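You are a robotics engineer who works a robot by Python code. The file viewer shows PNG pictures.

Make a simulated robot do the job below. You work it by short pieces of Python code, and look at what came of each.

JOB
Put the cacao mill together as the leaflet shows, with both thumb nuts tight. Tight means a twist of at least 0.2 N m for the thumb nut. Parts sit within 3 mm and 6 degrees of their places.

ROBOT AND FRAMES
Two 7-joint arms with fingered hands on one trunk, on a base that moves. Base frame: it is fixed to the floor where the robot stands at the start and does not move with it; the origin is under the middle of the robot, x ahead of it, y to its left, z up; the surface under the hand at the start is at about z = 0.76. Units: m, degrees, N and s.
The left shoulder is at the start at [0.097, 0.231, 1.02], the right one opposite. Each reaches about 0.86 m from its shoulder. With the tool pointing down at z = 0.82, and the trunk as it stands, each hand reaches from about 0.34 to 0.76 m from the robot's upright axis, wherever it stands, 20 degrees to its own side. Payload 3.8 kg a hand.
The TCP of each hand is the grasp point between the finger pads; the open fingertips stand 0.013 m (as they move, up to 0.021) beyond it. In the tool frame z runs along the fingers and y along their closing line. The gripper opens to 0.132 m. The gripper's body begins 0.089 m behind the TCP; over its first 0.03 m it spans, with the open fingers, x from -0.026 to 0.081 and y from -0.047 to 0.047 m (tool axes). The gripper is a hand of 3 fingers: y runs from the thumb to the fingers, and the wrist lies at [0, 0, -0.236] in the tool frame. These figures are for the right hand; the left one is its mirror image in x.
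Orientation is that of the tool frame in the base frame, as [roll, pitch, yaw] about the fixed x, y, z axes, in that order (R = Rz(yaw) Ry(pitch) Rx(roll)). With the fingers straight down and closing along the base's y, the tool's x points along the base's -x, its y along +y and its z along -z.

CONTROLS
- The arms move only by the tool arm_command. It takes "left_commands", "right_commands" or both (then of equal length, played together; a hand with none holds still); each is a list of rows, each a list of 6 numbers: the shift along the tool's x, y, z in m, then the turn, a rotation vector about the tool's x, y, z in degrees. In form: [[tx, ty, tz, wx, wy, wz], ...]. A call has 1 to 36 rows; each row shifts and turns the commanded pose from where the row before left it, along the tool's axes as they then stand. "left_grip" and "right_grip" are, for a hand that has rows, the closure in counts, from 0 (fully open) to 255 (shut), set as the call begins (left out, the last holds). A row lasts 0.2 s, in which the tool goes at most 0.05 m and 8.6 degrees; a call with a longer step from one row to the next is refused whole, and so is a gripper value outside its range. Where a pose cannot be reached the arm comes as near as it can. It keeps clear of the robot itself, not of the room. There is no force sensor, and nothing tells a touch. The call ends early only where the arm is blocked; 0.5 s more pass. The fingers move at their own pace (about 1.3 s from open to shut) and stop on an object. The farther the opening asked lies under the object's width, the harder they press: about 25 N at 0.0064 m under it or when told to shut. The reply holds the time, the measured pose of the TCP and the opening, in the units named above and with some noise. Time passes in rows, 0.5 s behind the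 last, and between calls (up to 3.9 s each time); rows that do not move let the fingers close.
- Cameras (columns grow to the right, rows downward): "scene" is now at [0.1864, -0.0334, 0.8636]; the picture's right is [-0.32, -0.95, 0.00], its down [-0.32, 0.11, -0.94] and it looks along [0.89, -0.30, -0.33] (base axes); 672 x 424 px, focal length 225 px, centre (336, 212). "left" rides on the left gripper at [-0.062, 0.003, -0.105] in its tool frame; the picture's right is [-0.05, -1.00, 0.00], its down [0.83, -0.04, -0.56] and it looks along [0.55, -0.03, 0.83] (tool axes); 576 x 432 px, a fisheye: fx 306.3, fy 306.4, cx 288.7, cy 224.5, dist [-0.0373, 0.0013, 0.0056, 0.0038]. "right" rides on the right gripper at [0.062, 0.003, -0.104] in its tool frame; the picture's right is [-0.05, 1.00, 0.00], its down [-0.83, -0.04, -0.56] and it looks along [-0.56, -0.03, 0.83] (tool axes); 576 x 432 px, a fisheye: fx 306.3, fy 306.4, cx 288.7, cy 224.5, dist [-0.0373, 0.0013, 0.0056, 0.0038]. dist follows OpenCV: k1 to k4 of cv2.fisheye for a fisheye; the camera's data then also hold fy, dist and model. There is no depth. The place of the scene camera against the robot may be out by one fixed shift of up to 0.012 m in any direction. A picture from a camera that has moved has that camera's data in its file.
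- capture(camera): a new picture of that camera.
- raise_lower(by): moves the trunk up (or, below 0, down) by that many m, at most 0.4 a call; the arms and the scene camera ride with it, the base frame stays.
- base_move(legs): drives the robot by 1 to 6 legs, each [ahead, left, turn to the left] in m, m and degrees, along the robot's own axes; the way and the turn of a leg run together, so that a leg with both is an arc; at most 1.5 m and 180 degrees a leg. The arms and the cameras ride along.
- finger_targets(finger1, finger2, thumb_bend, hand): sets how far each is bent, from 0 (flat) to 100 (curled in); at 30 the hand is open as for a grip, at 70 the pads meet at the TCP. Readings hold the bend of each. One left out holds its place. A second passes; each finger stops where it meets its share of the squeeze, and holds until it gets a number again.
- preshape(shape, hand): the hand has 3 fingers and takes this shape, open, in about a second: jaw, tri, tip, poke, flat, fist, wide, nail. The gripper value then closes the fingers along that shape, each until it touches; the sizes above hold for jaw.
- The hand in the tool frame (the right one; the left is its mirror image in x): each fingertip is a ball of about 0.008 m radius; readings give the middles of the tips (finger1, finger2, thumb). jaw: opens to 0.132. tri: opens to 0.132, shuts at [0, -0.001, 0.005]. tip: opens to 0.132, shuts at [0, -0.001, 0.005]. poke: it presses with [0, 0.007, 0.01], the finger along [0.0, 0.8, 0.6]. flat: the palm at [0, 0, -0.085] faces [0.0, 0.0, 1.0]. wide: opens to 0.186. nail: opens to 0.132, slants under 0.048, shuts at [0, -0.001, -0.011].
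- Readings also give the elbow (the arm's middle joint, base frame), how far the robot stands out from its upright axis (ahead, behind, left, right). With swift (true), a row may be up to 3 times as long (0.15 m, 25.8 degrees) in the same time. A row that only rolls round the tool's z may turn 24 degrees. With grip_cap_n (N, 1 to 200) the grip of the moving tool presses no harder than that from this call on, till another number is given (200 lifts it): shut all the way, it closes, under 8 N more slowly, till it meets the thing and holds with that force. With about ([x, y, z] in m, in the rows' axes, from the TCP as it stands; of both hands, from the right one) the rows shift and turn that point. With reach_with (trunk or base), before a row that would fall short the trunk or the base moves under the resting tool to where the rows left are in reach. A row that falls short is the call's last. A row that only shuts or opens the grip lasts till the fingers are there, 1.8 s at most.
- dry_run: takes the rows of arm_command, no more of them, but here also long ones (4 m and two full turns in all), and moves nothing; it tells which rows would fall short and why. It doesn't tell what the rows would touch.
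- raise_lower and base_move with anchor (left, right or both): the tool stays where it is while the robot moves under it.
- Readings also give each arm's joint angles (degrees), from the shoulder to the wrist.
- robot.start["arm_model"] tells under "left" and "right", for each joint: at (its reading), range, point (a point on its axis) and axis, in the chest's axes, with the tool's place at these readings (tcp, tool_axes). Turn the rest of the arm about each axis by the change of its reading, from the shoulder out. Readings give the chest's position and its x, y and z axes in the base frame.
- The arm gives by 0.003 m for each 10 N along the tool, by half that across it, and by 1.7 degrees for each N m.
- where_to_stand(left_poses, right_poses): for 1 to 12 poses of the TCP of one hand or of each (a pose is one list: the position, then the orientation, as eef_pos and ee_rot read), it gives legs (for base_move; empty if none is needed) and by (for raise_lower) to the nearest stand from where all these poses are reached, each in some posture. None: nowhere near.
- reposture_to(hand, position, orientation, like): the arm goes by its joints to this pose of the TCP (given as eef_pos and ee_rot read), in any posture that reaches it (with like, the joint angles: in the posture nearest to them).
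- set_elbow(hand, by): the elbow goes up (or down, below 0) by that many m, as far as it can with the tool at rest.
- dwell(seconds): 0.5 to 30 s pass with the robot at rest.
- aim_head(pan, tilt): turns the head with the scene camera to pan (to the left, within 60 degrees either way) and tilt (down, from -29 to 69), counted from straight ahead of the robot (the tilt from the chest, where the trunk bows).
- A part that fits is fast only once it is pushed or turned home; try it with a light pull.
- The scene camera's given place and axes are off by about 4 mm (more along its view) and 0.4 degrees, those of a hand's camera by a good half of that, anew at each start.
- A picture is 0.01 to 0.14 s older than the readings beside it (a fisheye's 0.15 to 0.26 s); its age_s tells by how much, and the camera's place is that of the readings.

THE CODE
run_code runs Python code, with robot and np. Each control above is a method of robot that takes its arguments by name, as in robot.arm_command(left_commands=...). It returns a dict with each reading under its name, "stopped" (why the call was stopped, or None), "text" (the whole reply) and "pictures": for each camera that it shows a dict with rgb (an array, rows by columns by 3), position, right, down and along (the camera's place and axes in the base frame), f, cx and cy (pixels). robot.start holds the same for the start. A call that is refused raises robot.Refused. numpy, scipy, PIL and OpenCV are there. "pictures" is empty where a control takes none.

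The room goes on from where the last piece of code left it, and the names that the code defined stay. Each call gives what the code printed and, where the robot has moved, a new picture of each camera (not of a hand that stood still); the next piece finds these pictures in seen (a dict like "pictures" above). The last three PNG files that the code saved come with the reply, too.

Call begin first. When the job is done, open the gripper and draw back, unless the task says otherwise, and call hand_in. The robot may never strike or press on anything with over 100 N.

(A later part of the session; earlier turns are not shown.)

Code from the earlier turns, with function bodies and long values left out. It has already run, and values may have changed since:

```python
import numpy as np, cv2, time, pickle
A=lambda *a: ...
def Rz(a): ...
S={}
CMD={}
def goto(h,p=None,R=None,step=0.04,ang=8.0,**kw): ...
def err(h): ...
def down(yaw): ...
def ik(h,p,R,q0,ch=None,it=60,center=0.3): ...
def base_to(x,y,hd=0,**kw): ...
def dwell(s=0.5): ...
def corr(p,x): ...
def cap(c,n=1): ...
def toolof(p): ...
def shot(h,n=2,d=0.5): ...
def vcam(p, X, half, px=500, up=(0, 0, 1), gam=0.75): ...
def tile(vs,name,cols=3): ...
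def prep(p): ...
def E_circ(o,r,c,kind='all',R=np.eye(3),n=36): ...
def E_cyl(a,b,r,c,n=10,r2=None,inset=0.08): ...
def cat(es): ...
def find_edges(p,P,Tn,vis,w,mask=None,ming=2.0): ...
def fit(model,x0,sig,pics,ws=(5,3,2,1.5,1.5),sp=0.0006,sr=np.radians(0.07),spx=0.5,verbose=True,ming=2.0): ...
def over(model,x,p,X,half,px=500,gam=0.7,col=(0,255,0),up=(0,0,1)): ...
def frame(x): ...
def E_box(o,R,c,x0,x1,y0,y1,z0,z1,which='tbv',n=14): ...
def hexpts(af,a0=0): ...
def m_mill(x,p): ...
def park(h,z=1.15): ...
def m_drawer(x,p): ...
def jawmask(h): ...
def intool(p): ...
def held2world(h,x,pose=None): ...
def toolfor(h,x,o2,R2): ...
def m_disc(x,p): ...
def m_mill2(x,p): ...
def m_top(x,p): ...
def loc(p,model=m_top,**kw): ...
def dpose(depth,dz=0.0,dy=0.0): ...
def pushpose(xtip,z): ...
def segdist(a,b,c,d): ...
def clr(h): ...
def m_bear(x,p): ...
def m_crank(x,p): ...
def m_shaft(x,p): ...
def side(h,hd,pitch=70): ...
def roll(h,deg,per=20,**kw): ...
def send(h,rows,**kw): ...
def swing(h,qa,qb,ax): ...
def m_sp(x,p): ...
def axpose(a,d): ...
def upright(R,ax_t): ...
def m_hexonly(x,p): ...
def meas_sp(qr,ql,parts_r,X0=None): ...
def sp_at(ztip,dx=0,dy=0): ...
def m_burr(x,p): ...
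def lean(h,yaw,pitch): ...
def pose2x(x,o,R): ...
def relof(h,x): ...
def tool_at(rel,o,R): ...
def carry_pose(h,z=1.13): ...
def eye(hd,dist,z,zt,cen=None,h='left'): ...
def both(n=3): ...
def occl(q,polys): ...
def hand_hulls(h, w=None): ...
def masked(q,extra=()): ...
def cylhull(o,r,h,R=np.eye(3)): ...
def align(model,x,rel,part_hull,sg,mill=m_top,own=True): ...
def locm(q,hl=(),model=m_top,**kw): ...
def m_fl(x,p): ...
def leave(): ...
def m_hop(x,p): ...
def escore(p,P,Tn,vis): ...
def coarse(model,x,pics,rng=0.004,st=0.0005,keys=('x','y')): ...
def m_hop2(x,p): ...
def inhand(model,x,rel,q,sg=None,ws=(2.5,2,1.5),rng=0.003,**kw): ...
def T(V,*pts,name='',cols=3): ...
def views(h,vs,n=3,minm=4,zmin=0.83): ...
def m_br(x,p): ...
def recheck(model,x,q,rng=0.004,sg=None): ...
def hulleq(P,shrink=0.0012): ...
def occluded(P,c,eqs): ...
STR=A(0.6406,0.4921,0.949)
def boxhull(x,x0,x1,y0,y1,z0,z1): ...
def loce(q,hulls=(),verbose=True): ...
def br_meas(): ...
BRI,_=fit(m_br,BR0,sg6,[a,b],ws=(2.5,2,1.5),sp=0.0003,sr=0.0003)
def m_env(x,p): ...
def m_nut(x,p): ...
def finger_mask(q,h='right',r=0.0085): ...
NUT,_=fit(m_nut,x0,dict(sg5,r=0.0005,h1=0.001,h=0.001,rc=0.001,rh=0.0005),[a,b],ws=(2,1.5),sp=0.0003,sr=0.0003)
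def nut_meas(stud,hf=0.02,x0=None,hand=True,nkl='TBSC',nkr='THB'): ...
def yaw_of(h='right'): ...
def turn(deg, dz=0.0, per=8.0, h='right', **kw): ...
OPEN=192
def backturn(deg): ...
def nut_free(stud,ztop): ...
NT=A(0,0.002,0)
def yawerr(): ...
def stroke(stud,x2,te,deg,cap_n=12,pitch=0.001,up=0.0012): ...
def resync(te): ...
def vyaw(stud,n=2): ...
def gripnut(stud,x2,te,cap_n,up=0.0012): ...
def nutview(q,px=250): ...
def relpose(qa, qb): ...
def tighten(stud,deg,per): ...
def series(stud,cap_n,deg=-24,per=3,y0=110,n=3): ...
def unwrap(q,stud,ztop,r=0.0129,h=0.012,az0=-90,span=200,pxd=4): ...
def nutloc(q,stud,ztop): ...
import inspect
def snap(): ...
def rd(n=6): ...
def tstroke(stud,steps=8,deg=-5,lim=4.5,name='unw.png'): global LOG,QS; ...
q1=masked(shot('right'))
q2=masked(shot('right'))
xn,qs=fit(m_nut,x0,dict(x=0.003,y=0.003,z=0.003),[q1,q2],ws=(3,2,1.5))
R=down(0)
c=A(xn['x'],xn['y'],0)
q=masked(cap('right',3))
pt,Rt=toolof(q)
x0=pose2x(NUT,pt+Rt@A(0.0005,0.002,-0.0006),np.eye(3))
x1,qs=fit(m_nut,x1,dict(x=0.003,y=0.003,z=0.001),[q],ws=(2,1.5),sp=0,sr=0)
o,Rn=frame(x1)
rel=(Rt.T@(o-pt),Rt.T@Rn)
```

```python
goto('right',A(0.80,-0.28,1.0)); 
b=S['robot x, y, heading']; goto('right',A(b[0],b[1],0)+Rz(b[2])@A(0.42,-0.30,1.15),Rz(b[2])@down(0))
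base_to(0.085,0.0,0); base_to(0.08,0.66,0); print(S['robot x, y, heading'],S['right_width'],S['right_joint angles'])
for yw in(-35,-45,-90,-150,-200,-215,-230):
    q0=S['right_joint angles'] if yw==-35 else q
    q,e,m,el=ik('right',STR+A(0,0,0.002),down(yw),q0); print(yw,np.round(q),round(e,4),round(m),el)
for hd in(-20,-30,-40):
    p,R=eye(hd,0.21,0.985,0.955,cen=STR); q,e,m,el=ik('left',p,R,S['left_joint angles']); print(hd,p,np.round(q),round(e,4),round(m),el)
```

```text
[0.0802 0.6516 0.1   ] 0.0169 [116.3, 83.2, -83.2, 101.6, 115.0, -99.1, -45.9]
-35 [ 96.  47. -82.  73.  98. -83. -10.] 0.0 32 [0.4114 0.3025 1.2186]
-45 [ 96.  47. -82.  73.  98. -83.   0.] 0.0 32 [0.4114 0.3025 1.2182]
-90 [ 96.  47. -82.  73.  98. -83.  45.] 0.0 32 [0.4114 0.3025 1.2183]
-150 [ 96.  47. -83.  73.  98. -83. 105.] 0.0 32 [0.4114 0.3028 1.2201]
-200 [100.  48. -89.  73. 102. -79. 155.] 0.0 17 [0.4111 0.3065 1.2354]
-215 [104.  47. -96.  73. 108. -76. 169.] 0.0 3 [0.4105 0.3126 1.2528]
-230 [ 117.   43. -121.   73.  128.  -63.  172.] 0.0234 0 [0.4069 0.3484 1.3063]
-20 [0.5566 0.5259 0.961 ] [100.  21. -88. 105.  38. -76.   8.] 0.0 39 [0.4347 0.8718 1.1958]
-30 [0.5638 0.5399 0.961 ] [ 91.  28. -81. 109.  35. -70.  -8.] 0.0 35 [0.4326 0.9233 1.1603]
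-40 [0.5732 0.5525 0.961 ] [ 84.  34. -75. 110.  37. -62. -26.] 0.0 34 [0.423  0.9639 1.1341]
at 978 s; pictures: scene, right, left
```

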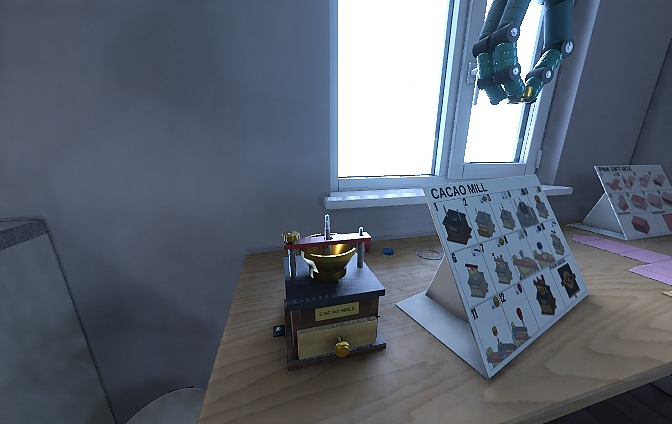

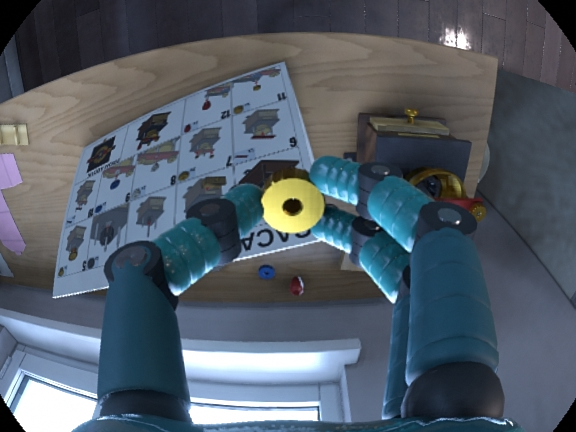

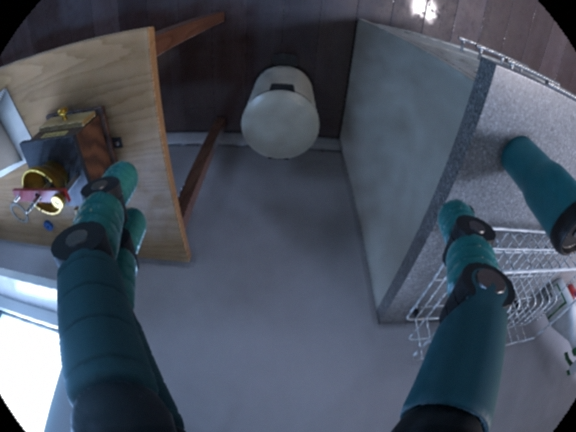

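```python
R=down(-45)
goto('right',A(STR[0]-0.02,STR[1]+0.01,1.13),R)
goto('right',A(STR[0],STR[1],0.995)-R@rel[0],R,step=0.025); print(clr('right'))
p,Rl=eye(-30,0.21,0.985,0.955,cen=STR)
goto('left',p+A(-0.08,0.12,0.12),Rl); goto('left',p+A(-0.03,0.02,0.02),Rl); goto('left',p,Rl,step=0.02); dwell(0.5)
x2,a,b,rel2,V=nut_meas(STR,hf=0.04); tile(V,'t.png',2); print(np.round(rel2[0]*1000,1),np.round(rel[0]*1000,1))
```

```text
[np.float64(0.339), np.float64(0.227), np.float64(0.098)]
top [-0.47 -1.2  44.83] axis [1.1 1.1] bottom [-0.73 -1.46 30.54] tool err [-0.7 -0.5 -0.2]
[ 0.1  2.3 -0.2] [ 0.7  2.6 -1.2]
at 987 s; pictures: scene, right, left, t.png
```

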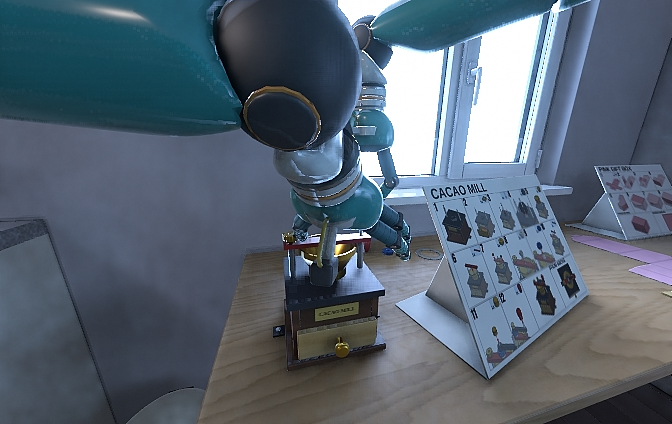

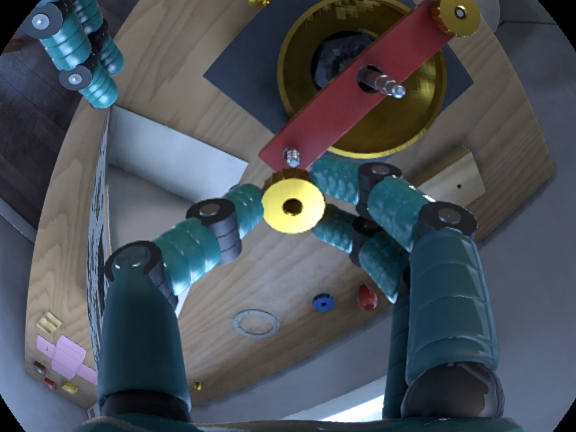

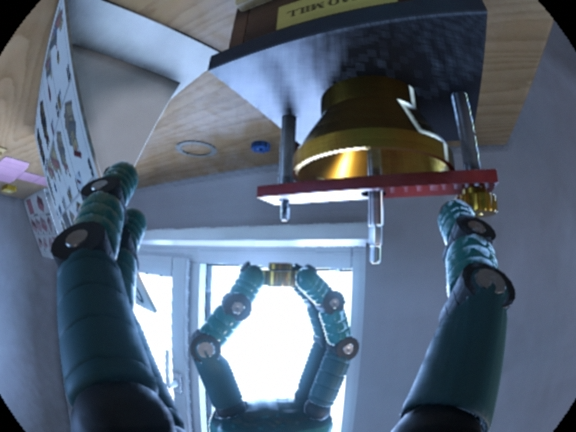

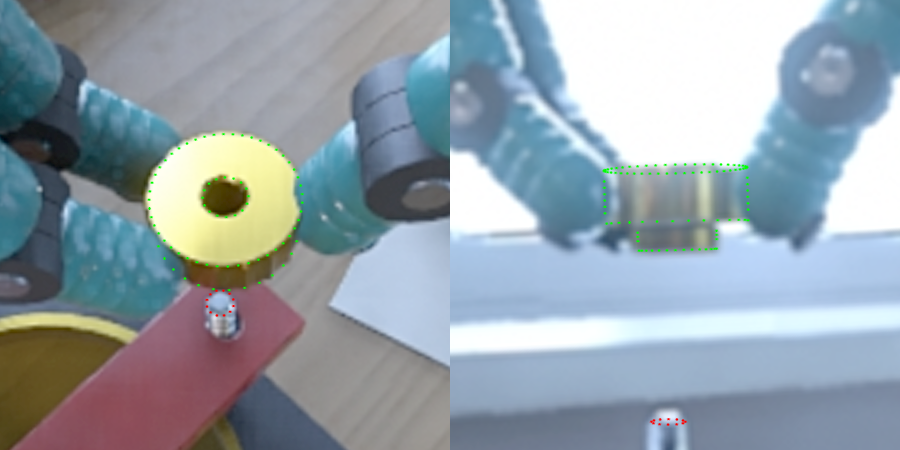

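```python
rel=(rel2[0],rel[1])
goto('right',CMD['right'][0]+A(0.0007,0.0014,-0.025),step=0.008); dwell(0.5)
x2,a,b,rel2,V=nut_meas(STR); tile(V,'t.png',2); print(np.round(rel2[0]*1000,1),err('right'))
```

```text
top [ 1.43  0.07 18.89] axis [0.7 0.6] bottom [ 1.26 -0.07  4.59] tool err [ 0.5 -0.7 -1.3]
[ 0.1  2.3 -0.4] (array([ 0.1807, -1.022 , -0.9906]), array([-0.0707,  0.0707,  0.    ]))
at 989 s; pictures: scene, right, t.png
```

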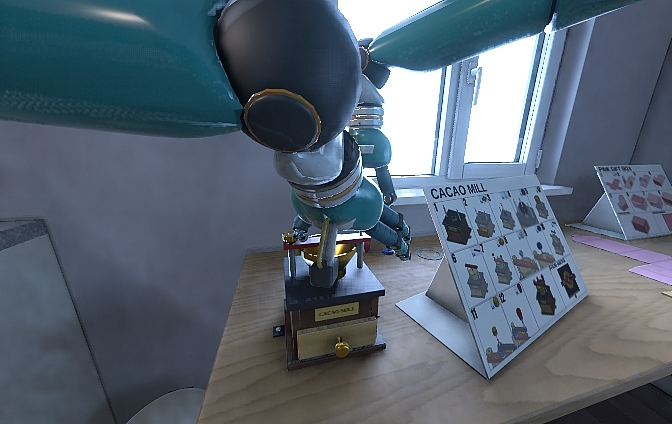

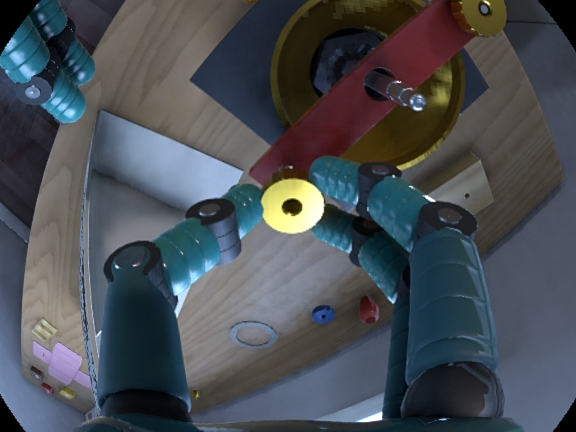

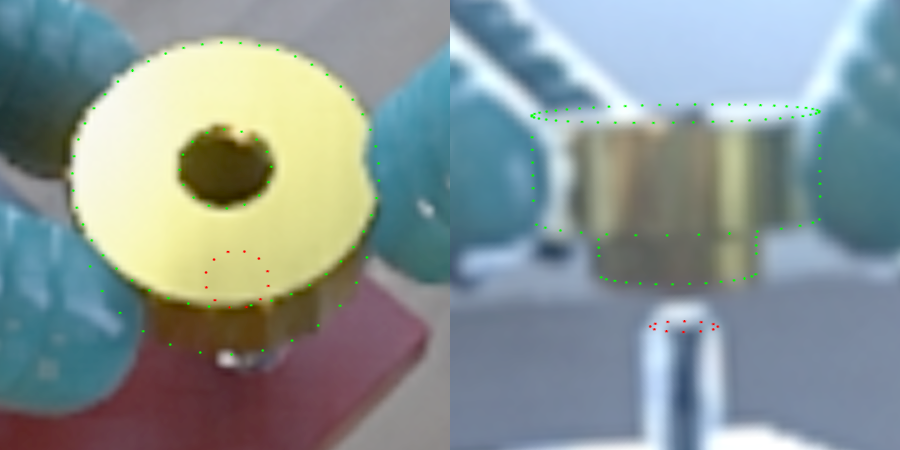

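```python
goto('right',CMD['right'][0]+A(-0.0011,0,0),step=0.001); dwell(0.5)
x2,a,b,rel2,V0=nut_meas(STR)
o=frame(x2)[0]; d=np.clip((STR-o)[:2],-0.001,0.001)*0.7
goto('right',CMD['right'][0]+A(d[0],d[1],-0.007),step=0.0015); dwell(0.5)
x2,a,b,rel2,V=nut_meas(STR); print(np.round(rel2[0]*1000,1),err('right'),(x2['z']-BRI['z'])*1000); tile(V0+V,'t.png',2)
```

```text
top [ 0.29 -0.52 18.81] axis [0.1 0.6] bottom [ 0.27 -0.66  4.51] tool err [ 0.5 -1.4 -1.4]
top [-0.01 -0.03 12.06] axis [0.5 0.2] bottom [-0.14 -0.08 -2.24] tool err [ 0.2 -1.3 -1. ]
[ 0.1  2.5 -0.3] (array([-0.0506, -1.8554, -0.0906]), array([-0.0707,  0.0707,  0.    ])) 25.64225291336941
at 993 s; pictures: scene, right, t.png
```

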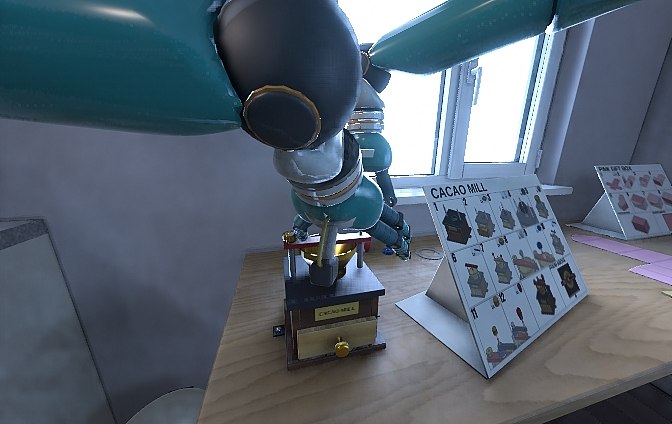

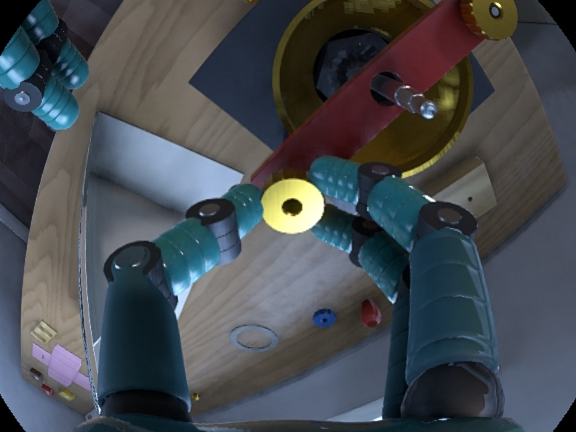

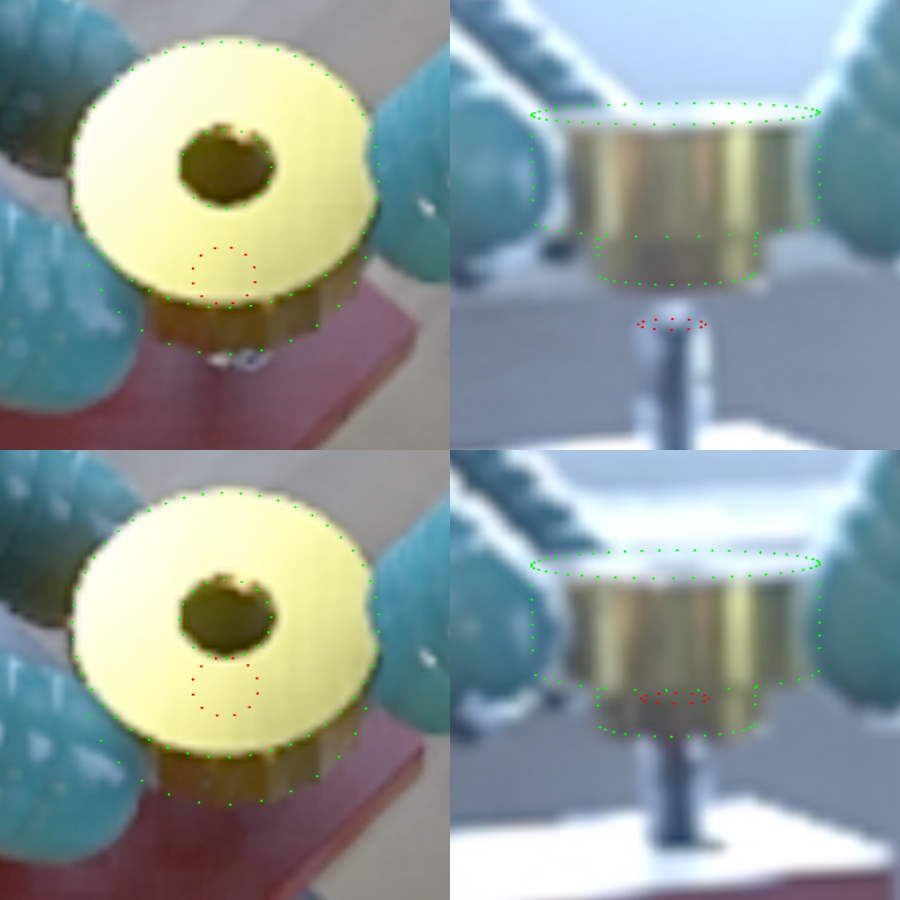

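```python
goto('right',CMD['right'][0]+A(0,0,-0.0055),step=0.0015); dwell(0.5)
x2,a,b,rel2,V0=nut_meas(STR); print(np.round(rel2[0]*1000,1),err('right')[0],(x2['z']-BRI['z'])*1000)
goto('right',CMD['right'][0]+A(0,0,-0.0028),step=0.001); dwell(0.5)
x2,a,b,rel2,V=nut_meas(STR); print(np.round(rel2[0]*1000,1),err('right')[0],(x2['z']-BRI['z'])*1000); tile(V0+V,'t.png',2)
```

```text
top [0.46 0.03 7.34] axis [0.4 0.6] bottom [ 0.35 -0.11 -6.96] tool err [ 1.  -1.2 -0.4]
[ 0.3  2.2 -0.5] [ 1.178  -1.7119 -0.5906] 20.92073532205807
top [-0.2   0.25  5.98] axis [-1.7  0.6] bottom [ 0.22  0.09 -8.31] tool err [ 0.9 -0.6  0.5]
[ 0.5  1.6 -1. ] [ 0.9887 -0.9282  1.3094] 19.561018686798825
at 996 s; pictures: scene, right, t.png
```

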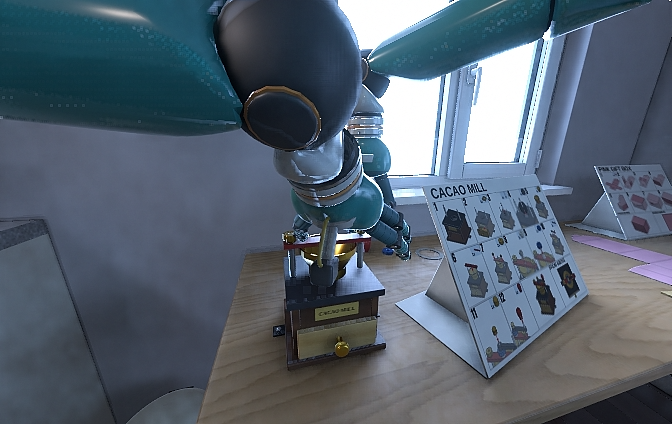

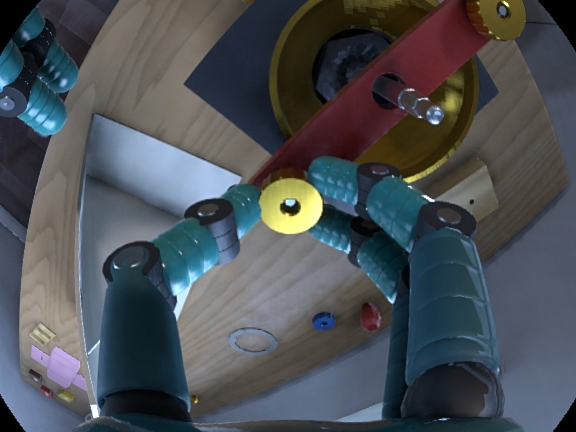

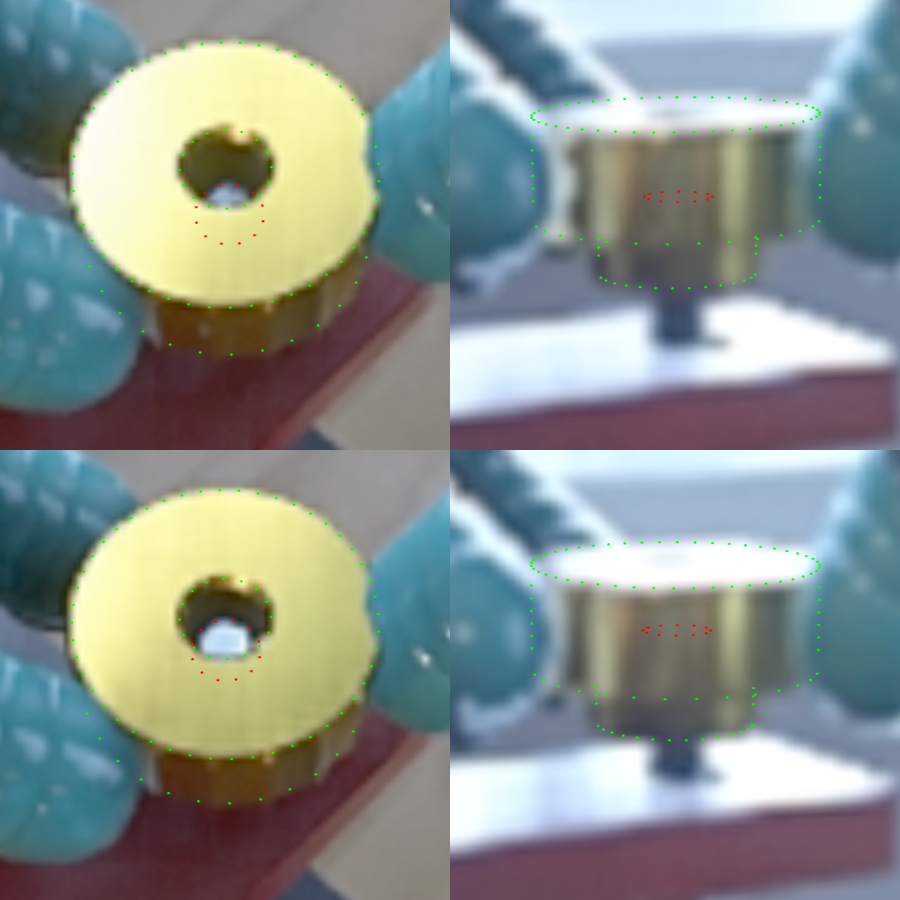

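```python
goto('right',CMD['right'][0]+A(-0.0003,0.0003,-0.0005),step=0.001)
turn(-80,-0.0002,per=6); print(err('right'),clr('right'))
turn(-75,-0.0002,per=6); print(err('right'),clr('right'),S['right_joint angles'],S['right_width'])
q=cap('right'); l=cap('left'); 
send('right',[[0]*6]*3,grip=OPEN,grip_cap_n=12)
goto('right',CMD['right'][0]+A(0,0,0.004)); turn(155,0,per=8.5); dwell(0.5)
x2,te,V=nut_free(STR,BRI['z']+0.019); tile(V+[vcam(l,STR+A(0,0,0.02),0.11,450),vcam(q,STR,0.1,450)],'t.png',2)
```

```text
(array([ 1.0158, -1.6255, -0.6906]), array([ 0.0819, -0.0574, -0.1   ])) [np.float64(0.333), np.float64(0.193), np.float64(0.101)]
(array([-0.9552, -2.4388,  0.2094]), array([ 0.094 , -0.0342, -0.    ])) [np.float64(0.343), np.float64(0.195), np.float64(0.101)] [111.2, 46.1, -108.8, 73.6, 116.9, -69.4, 151.2] 0.0178
nut top 19.16 mm over the bridge [-0.2  0.1] tool err [-0.  -1.5 -0.8]
at 1011 s; pictures: scene, right, t.png
```

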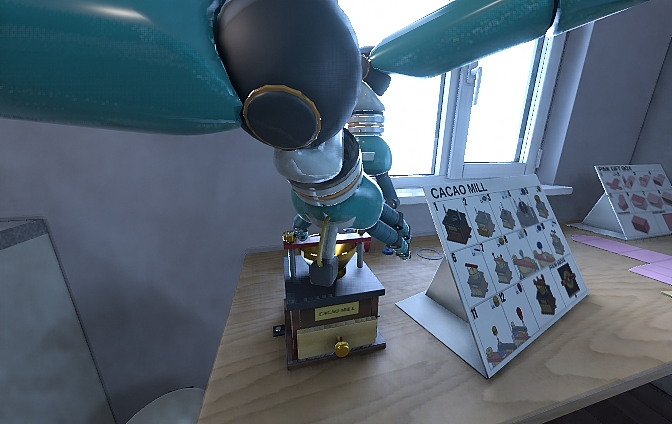

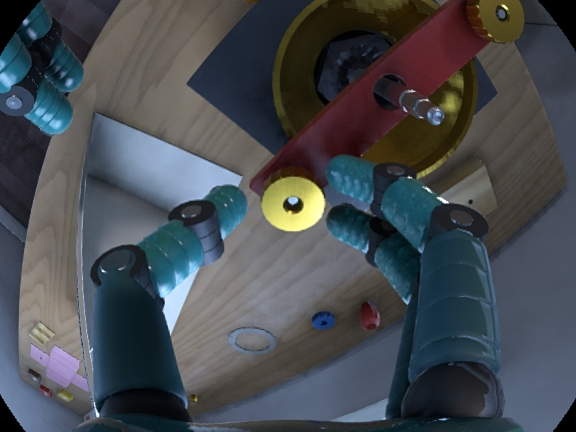

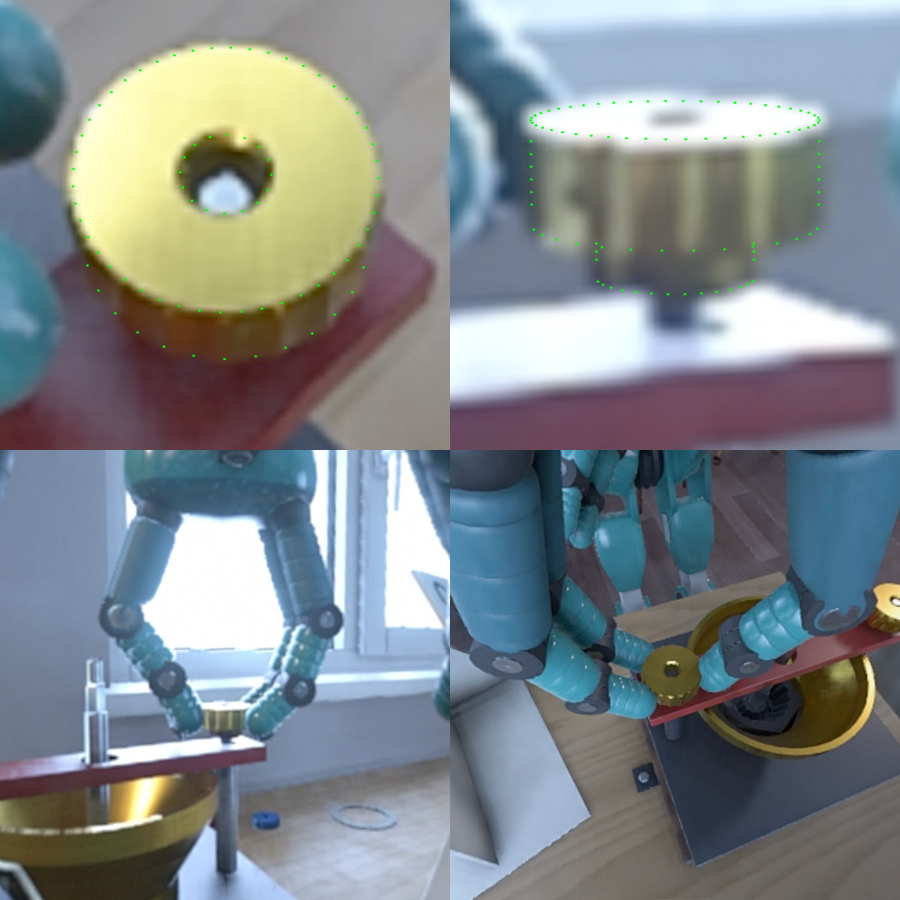

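```python
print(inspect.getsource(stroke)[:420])
for i in range(3):
    x2,te,V=stroke(STR,x2,te,-155,12); resync(te); te=te*0
tile(V,'t.png',2)
```

```text
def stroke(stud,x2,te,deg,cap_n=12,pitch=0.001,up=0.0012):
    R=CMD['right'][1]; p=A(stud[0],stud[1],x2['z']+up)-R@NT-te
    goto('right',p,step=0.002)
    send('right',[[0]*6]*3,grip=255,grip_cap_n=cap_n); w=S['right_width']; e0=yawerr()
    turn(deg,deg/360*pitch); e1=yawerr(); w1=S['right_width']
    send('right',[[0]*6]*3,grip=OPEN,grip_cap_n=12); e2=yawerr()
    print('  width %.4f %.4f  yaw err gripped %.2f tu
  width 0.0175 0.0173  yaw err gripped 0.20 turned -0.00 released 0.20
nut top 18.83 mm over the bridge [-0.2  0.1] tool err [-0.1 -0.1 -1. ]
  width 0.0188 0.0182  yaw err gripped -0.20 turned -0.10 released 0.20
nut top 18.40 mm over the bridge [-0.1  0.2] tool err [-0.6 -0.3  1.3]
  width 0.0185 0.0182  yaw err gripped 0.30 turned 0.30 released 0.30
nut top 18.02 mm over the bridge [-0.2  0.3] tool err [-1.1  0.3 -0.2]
at 1051 s; pictures: scene, t.png
```

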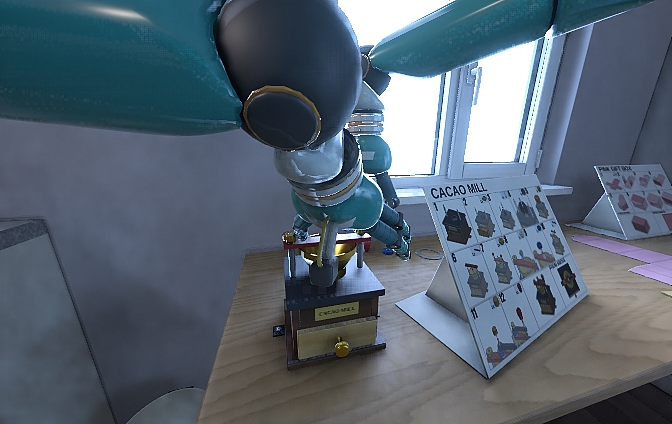

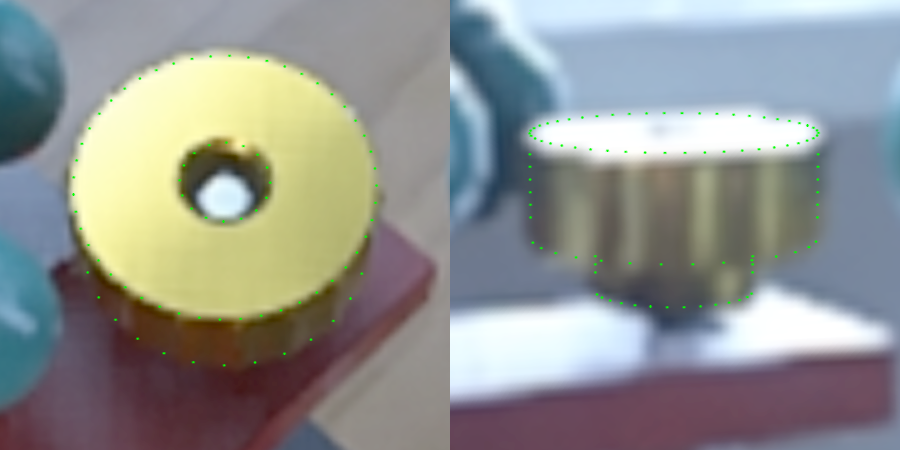

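```python
for i in range(5):
    if x2['z']-BRI['z']<0.0161: break
    x2,te,V=stroke(STR,x2,te,-155,12); resync(te); te=te*0
tile(V,'t.png',2)
```

```text
width 0.0184 0.0182  yaw err gripped 0.30 turned 0.20 released 0.30
nut top 17.49 mm over the bridge [-0.2  0.3] tool err [0.  0.8 1.3]
  width 0.0191 0.0184  yaw err gripped 0.50 turned 0.20 released 0.30
nut top 17.11 mm over the bridge [-0.3  0.3] tool err [-0.9  0.8  0.6]
  width 0.0194 0.0171  yaw err gripped 0.40 turned 0.20 released 0.30
nut top 16.65 mm over the bridge [-0.2  0.2] tool err [-0.   0.6 -0.2]
  width 0.0173 0.0175  yaw err gripped 0.60 turned 0.30 released 0.60
nut top 16.28 mm over the bridge [-0.3  0.2] tool err [-0.4  0.3  0.2]
  width 0.0183 0.0188  yaw err gripped 0.40 turned 0.40 released 0.50
nut top 15.82 mm over the bridge [-0.1  0.2] tool err [-0.2  0.8  1.1]
at 1118 s; pictures: scene, t.png
```

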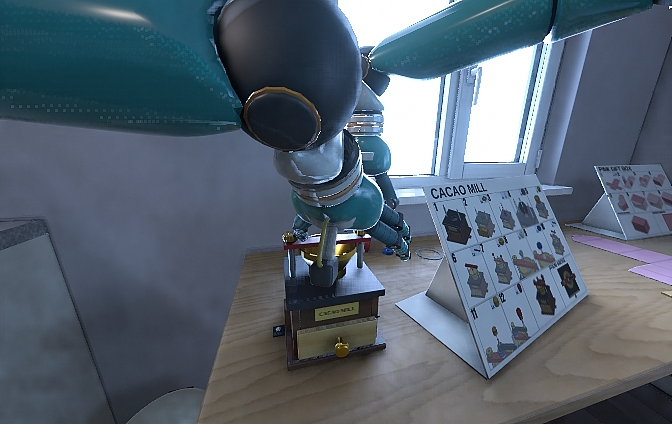

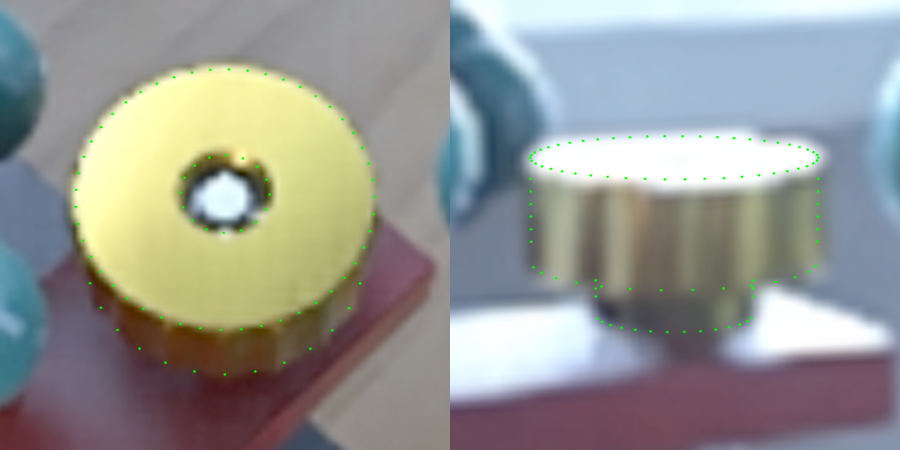

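```python
def sstroke(stud,y0=-45,y1=-200,seg=15,lim=4.0):
    global x2,te
    gripnut(stud,x2,te,25,up=0.0008); L=[]
    while yaw_of2()>y1+1:
        turn(-min(seg,yaw_of2()-y1),-seg/360*0.001,per=5); e=err('right'); L.append((round(yaw_of2()),round(e[1][2],1),*np.round(e[0],1),S['right_width']))
        if np.linalg.norm(e[0][:2])>lim: break
    send('right',[[0]*6]*3,grip=188,grip_cap_n=12); dwell(0.5); print('released',round(yawerr(),1))
    for l in L: print([float(v) for v in l])
    goto('right',CMD['right'][0]+A(0,0,0.003)); turn(y0-yaw_of2(),0,per=8.5); dwell(0.5)
    x2,te,V=nut_free(stud,x2['z']); resync(te); te=te*0; return V
def yaw_of2():
    y=yaw_of(); return y-360 if y>60 else y
V=sstroke(STR); tile(V,'t.png',2)
```

```text
released 0.5
[-60.0, 0.4, -0.7, -1.5, -0.1, 0.019]
[-75.0, 0.3, -1.4, -1.7, -0.8, 0.019]
[-90.0, 0.4, -0.7, -0.4, -0.2, 0.019]
[-105.0, 0.5, -0.8, -0.5, -0.2, 0.019]
[-120.0, 0.2, 0.3, 0.5, -1.0, 0.019]
[-135.0, 0.3, 0.3, 0.5, -1.0, 0.019]
[-150.0, 0.3, -0.1, -0.4, -0.8, 0.0191]
[-165.0, 0.4, -0.2, -0.4, -0.9, 0.0189]
[-180.0, 0.5, 0.8, -0.3, -0.2, 0.0187]
[-195.0, 0.7, 0.6, -0.1, -0.1, 0.0186]
[-200.0, 1.0, 0.6, -0.2, -0.1, 0.0186]
nut top 15.70 mm over the bridge [-0.3  0.1] tool err [-0.7  0.1 -0.1]
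at 1139 s; pictures: scene, t.png
```

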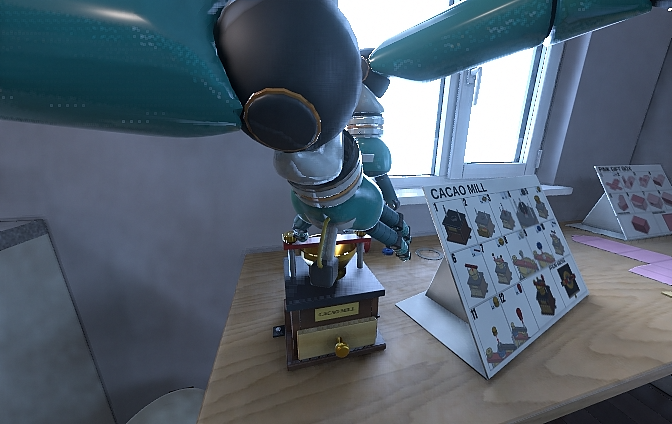

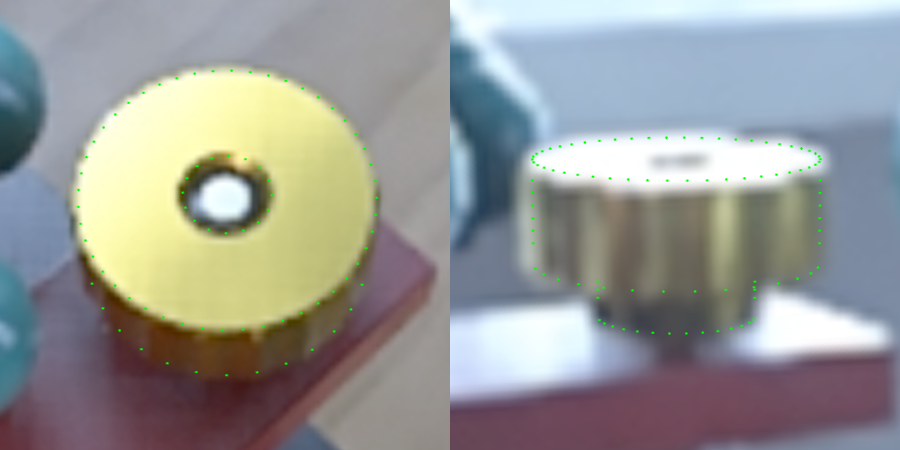

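```python
turn(-70-yaw_of2(),0); dwell(0.5); print('baseline',yawerr())
tstroke(STR,steps=12)
```

```text
baseline 0.5000870126141248
-70.0 0.5 [-0. -1. -0.] 0.0181
-75.0 0.9 [-0.1 -1.  -0.2] 0.0179
-80.0 0.9 [-0.1 -1.2 -0. ] 0.0179
-85.0 1.1 [-0.3 -1.2 -0.2] 0.0179
-90.0 1.1 [-0.3 -1.3 -0.2] 0.0179
-95.0 0.8 [-0.4 -1.3 -0. ] 0.0179
-100.0 1.0 [ 0.2 -1.  -0.5] 0.0181
-105.0 1.1 [ 0.2 -1.  -0.5] 0.0181
-110.0 1.1 [ 0.1 -0.9 -0.5] 0.0181
-115.0 0.9 [-1.  -0.4 -0.5] 0.0174
-120.0 0.8 [ 0.3  0.2 -0.2] 0.0172
-125.0 0.9 [0.9 0.4 0.9] 0.0169
-130.0 1.0 [-0.2  2.5  0.5] 0.0169
-130.0 0.5 [ 0.8  1.2 -0.2] 0.0372
at 1160 s; pictures: scene, right, unw.png
```

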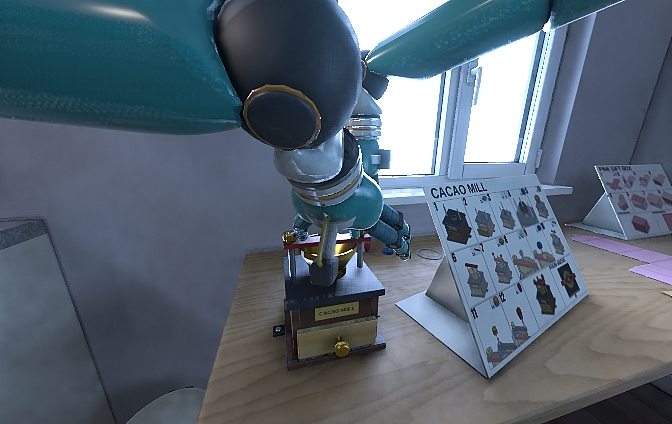

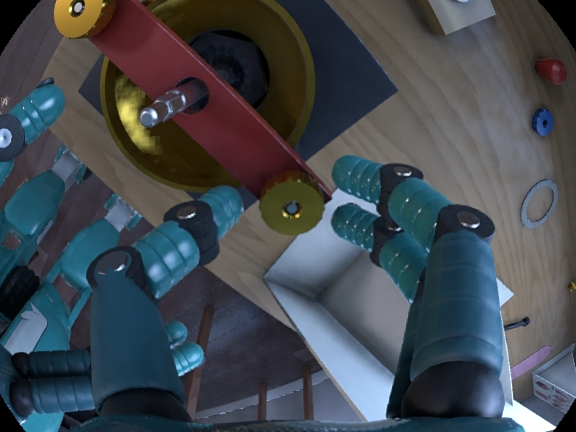

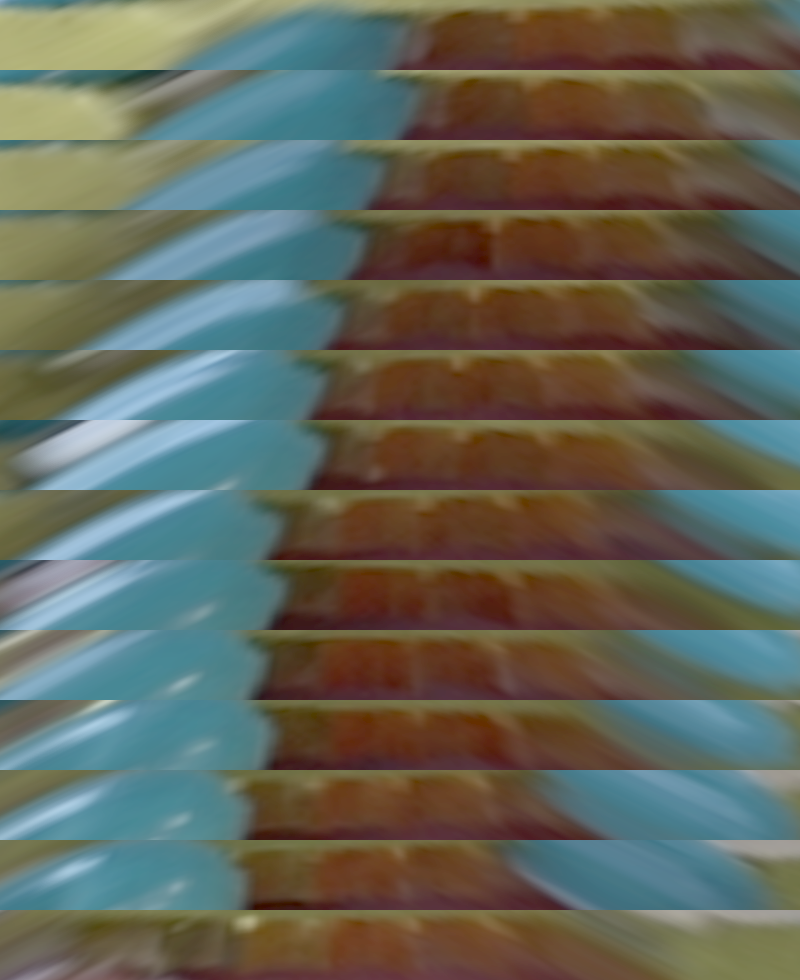

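```python
goto('right',CMD['right'][0]+A(0,0,0.002)); turn(-70-yaw_of2(),0); dwell(0.5); print('baseline',yawerr())
tstroke(STR,steps=12)
```

```text
baseline 0.4999124796890914
-70.0 0.5 [ 0.9 -0.6  0.8] 0.0189
-75.0 0.9 [ 0.7 -0.8  0.5] 0.019
-80.0 0.8 [ 0.7 -1.1  0.4] 0.019
-85.0 1.0 [-1.2 -0.2 -0.4] 0.019
-90.0 0.6 [ 1.   0.7 -0. ] 0.0188
-95.0 1.0 [-0.6  1.4  0.3] 0.0186
-100.0 1.1 [ 0.2  3.2 -0.6] 0.0179
-105.0 1.1 [ 0.5  3.4 -0.7] 0.0179
-110.0 0.7 [1.7 3.8 0.7] 0.0172
-115.0 1.2 [1.2 3.9 0.5] 0.0168
-120.0 1.1 [1.8 4.8 0.2] 0.0171
-120.0 0.6 [-0.7 -0.3 -0.3] 0.0353
at 1181 s; pictures: scene, right, unw.png
```

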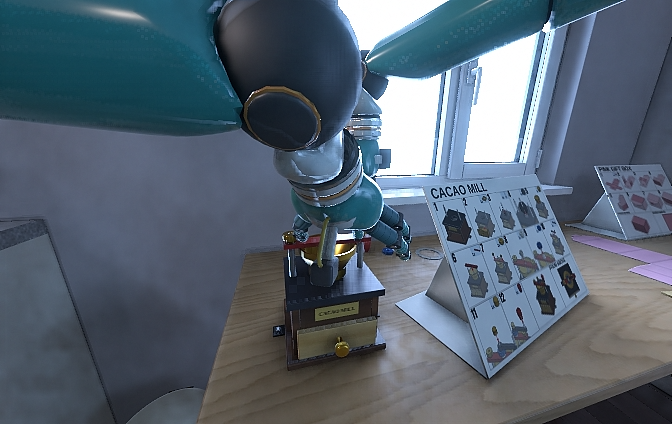

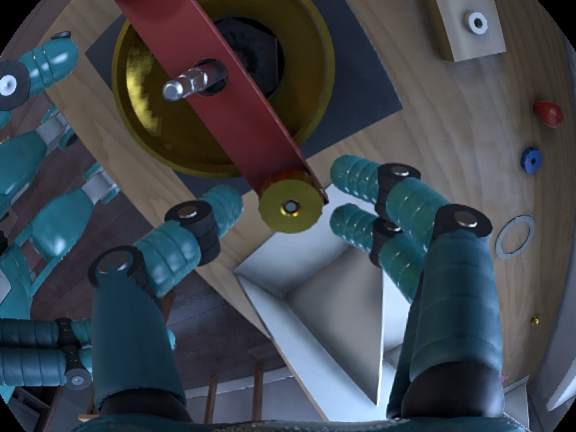

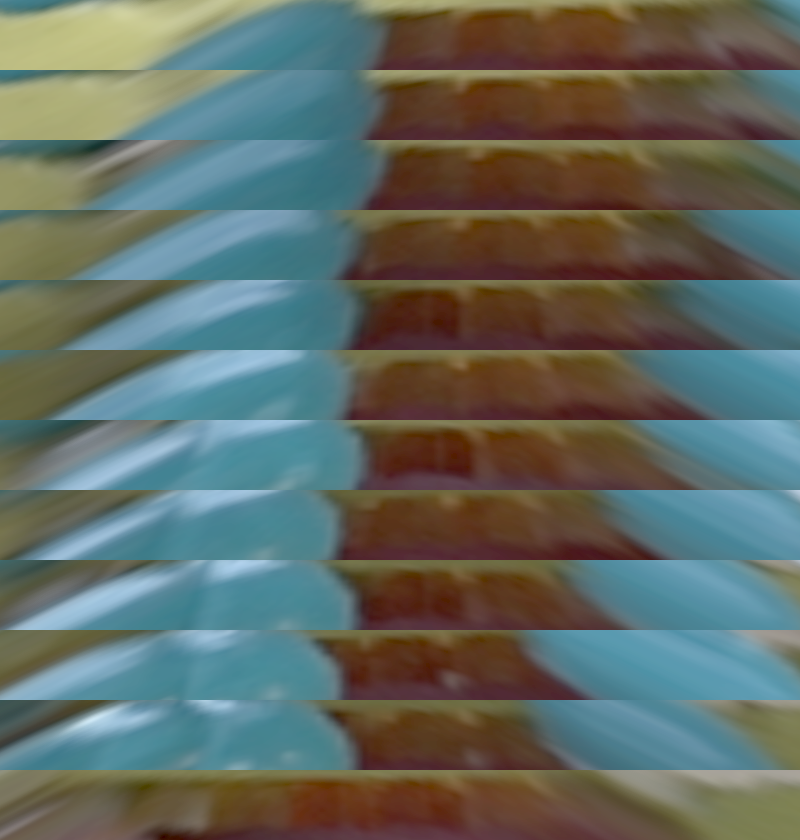

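```python
goto('right',CMD['right'][0]+A(0,0,0.003)); turn(-45-yaw_of2(),0); dwell(0.5)
x2,te,V=nut_free(STR,x2['z']); resync(te); te=te*0
goto('right',CMD['right'][0]+A(0,0,0.07),step=0.015); turn(-yaw_of2(),0)
tile(V,'t.png',2)
leave()
```

```text
nut top 15.43 mm over the bridge [-0.2  0. ] tool err [ 0.6  0.3 -0.1]
at 1195 s; pictures: scene, right, left, t.png
```

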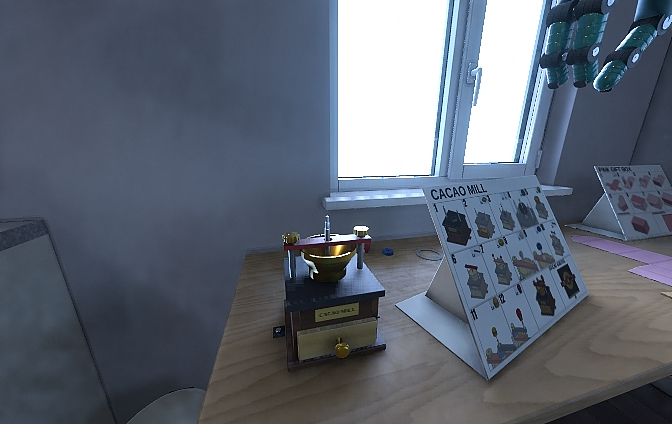

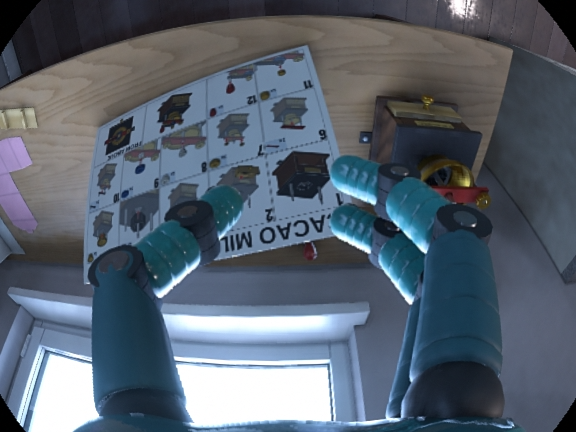

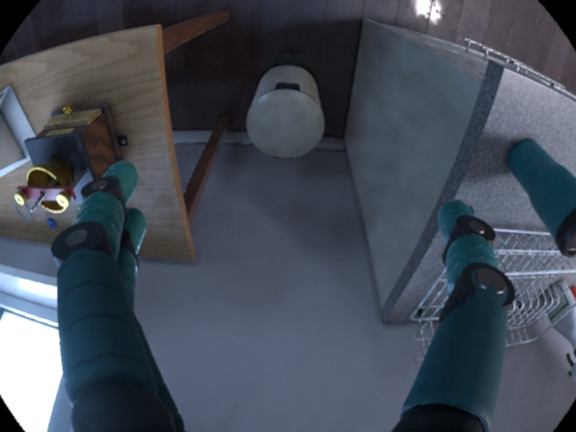

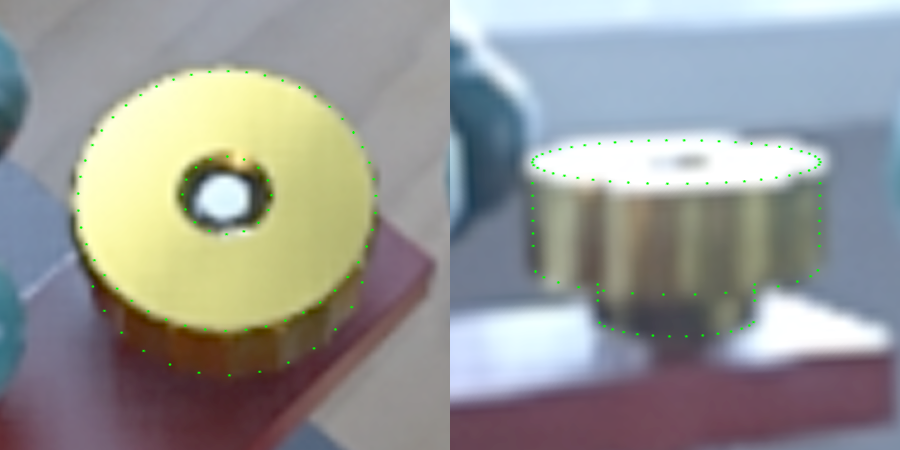

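```python
base_to(0.14,0.64,26.5); print(S['robot x, y, heading'],S['stopped'])
BU=A(0.848,0.4916,0.794)
for pt in(0,5,10):
    for z in(0.795,0.88):
        q,e,m,el=ik('right',A(BU[0],BU[1],z),lean('right',0,pt),S['right_joint angles']); print(pt,z,np.round(q),round(e,4),round(m),el)
```

```text
[ 0.1406  0.6456 26.2   ] None
0 0.795 [ 69.  54. -67.  42.  88. -75. -62.] 0.0 40 [0.58   0.3852 1.1105]
0 0.88 [ 77.  62. -72.  52.  93. -80. -58.] 0.0 35 [0.583  0.3615 1.1641]
5 0.795 [ 67.  59. -68.  54.  86. -69. -55.] 0.0 46 [0.5747 0.3569 1.1164]
5 0.88 [ 75.  66. -72.  62.  90. -75. -52.] 0.0 40 [0.5763 0.3384 1.1689]
10 0.795 [ 66.  62. -69.  62.  81. -64. -48.] 0.0 51 [0.5692 0.3364 1.1216]
10 0.88 [ 74.  69. -72.  70.  86. -71. -46.] 0.0 44 [0.5695 0.3201 1.1728]
at 1198 s; pictures: scene, right, left
```

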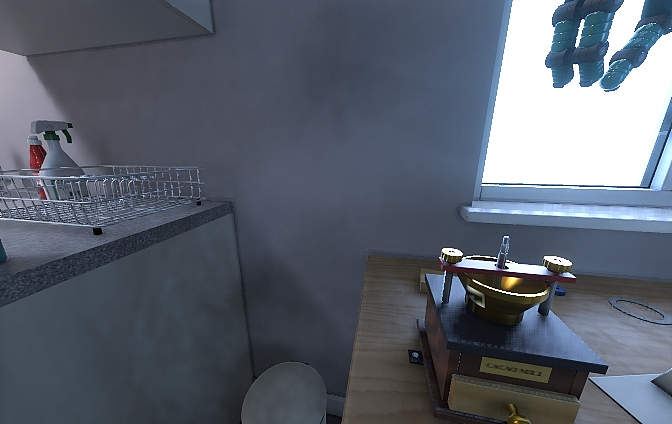

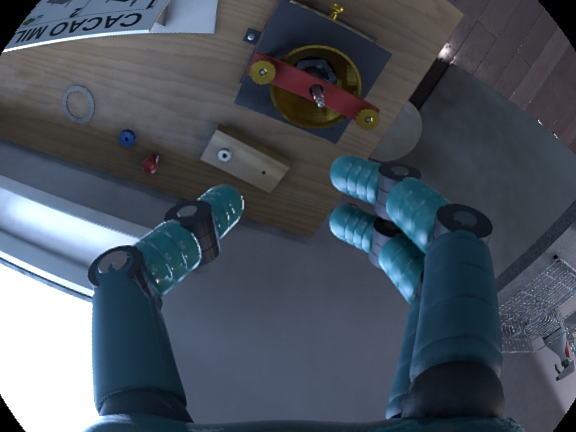

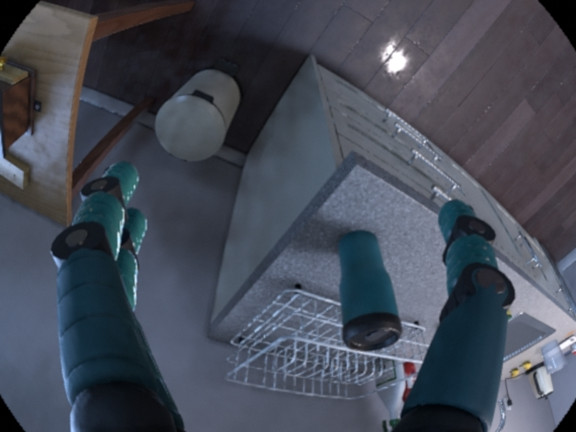

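```python
goto('right',A(0.78,0.53,1.12),down(0)); goto('right',A(0.84,0.50,1.0)); print(clr('right'),S['right_elbow'])
goto('right',A(0.84,0.50,0.90),step=0.025); print(clr('right'),S['right_elbow'],S['right_joint angles'])
q1=masked(shot('right')); tile([vcam(q1,BU,0.05,600)],'t.png',1)
```

```text
[np.float64(0.238), np.float64(0.229), np.float64(0.241)] [0.5784 0.3574 1.2528]
[np.float64(0.193), np.float64(0.17), np.float64(0.24)] [0.5816 0.3629 1.2073] [87.4, 65.3, -91.5, 57.7, 106.0, -74.8, -56.0]
at 1202 s; pictures: scene, right, t.png
```

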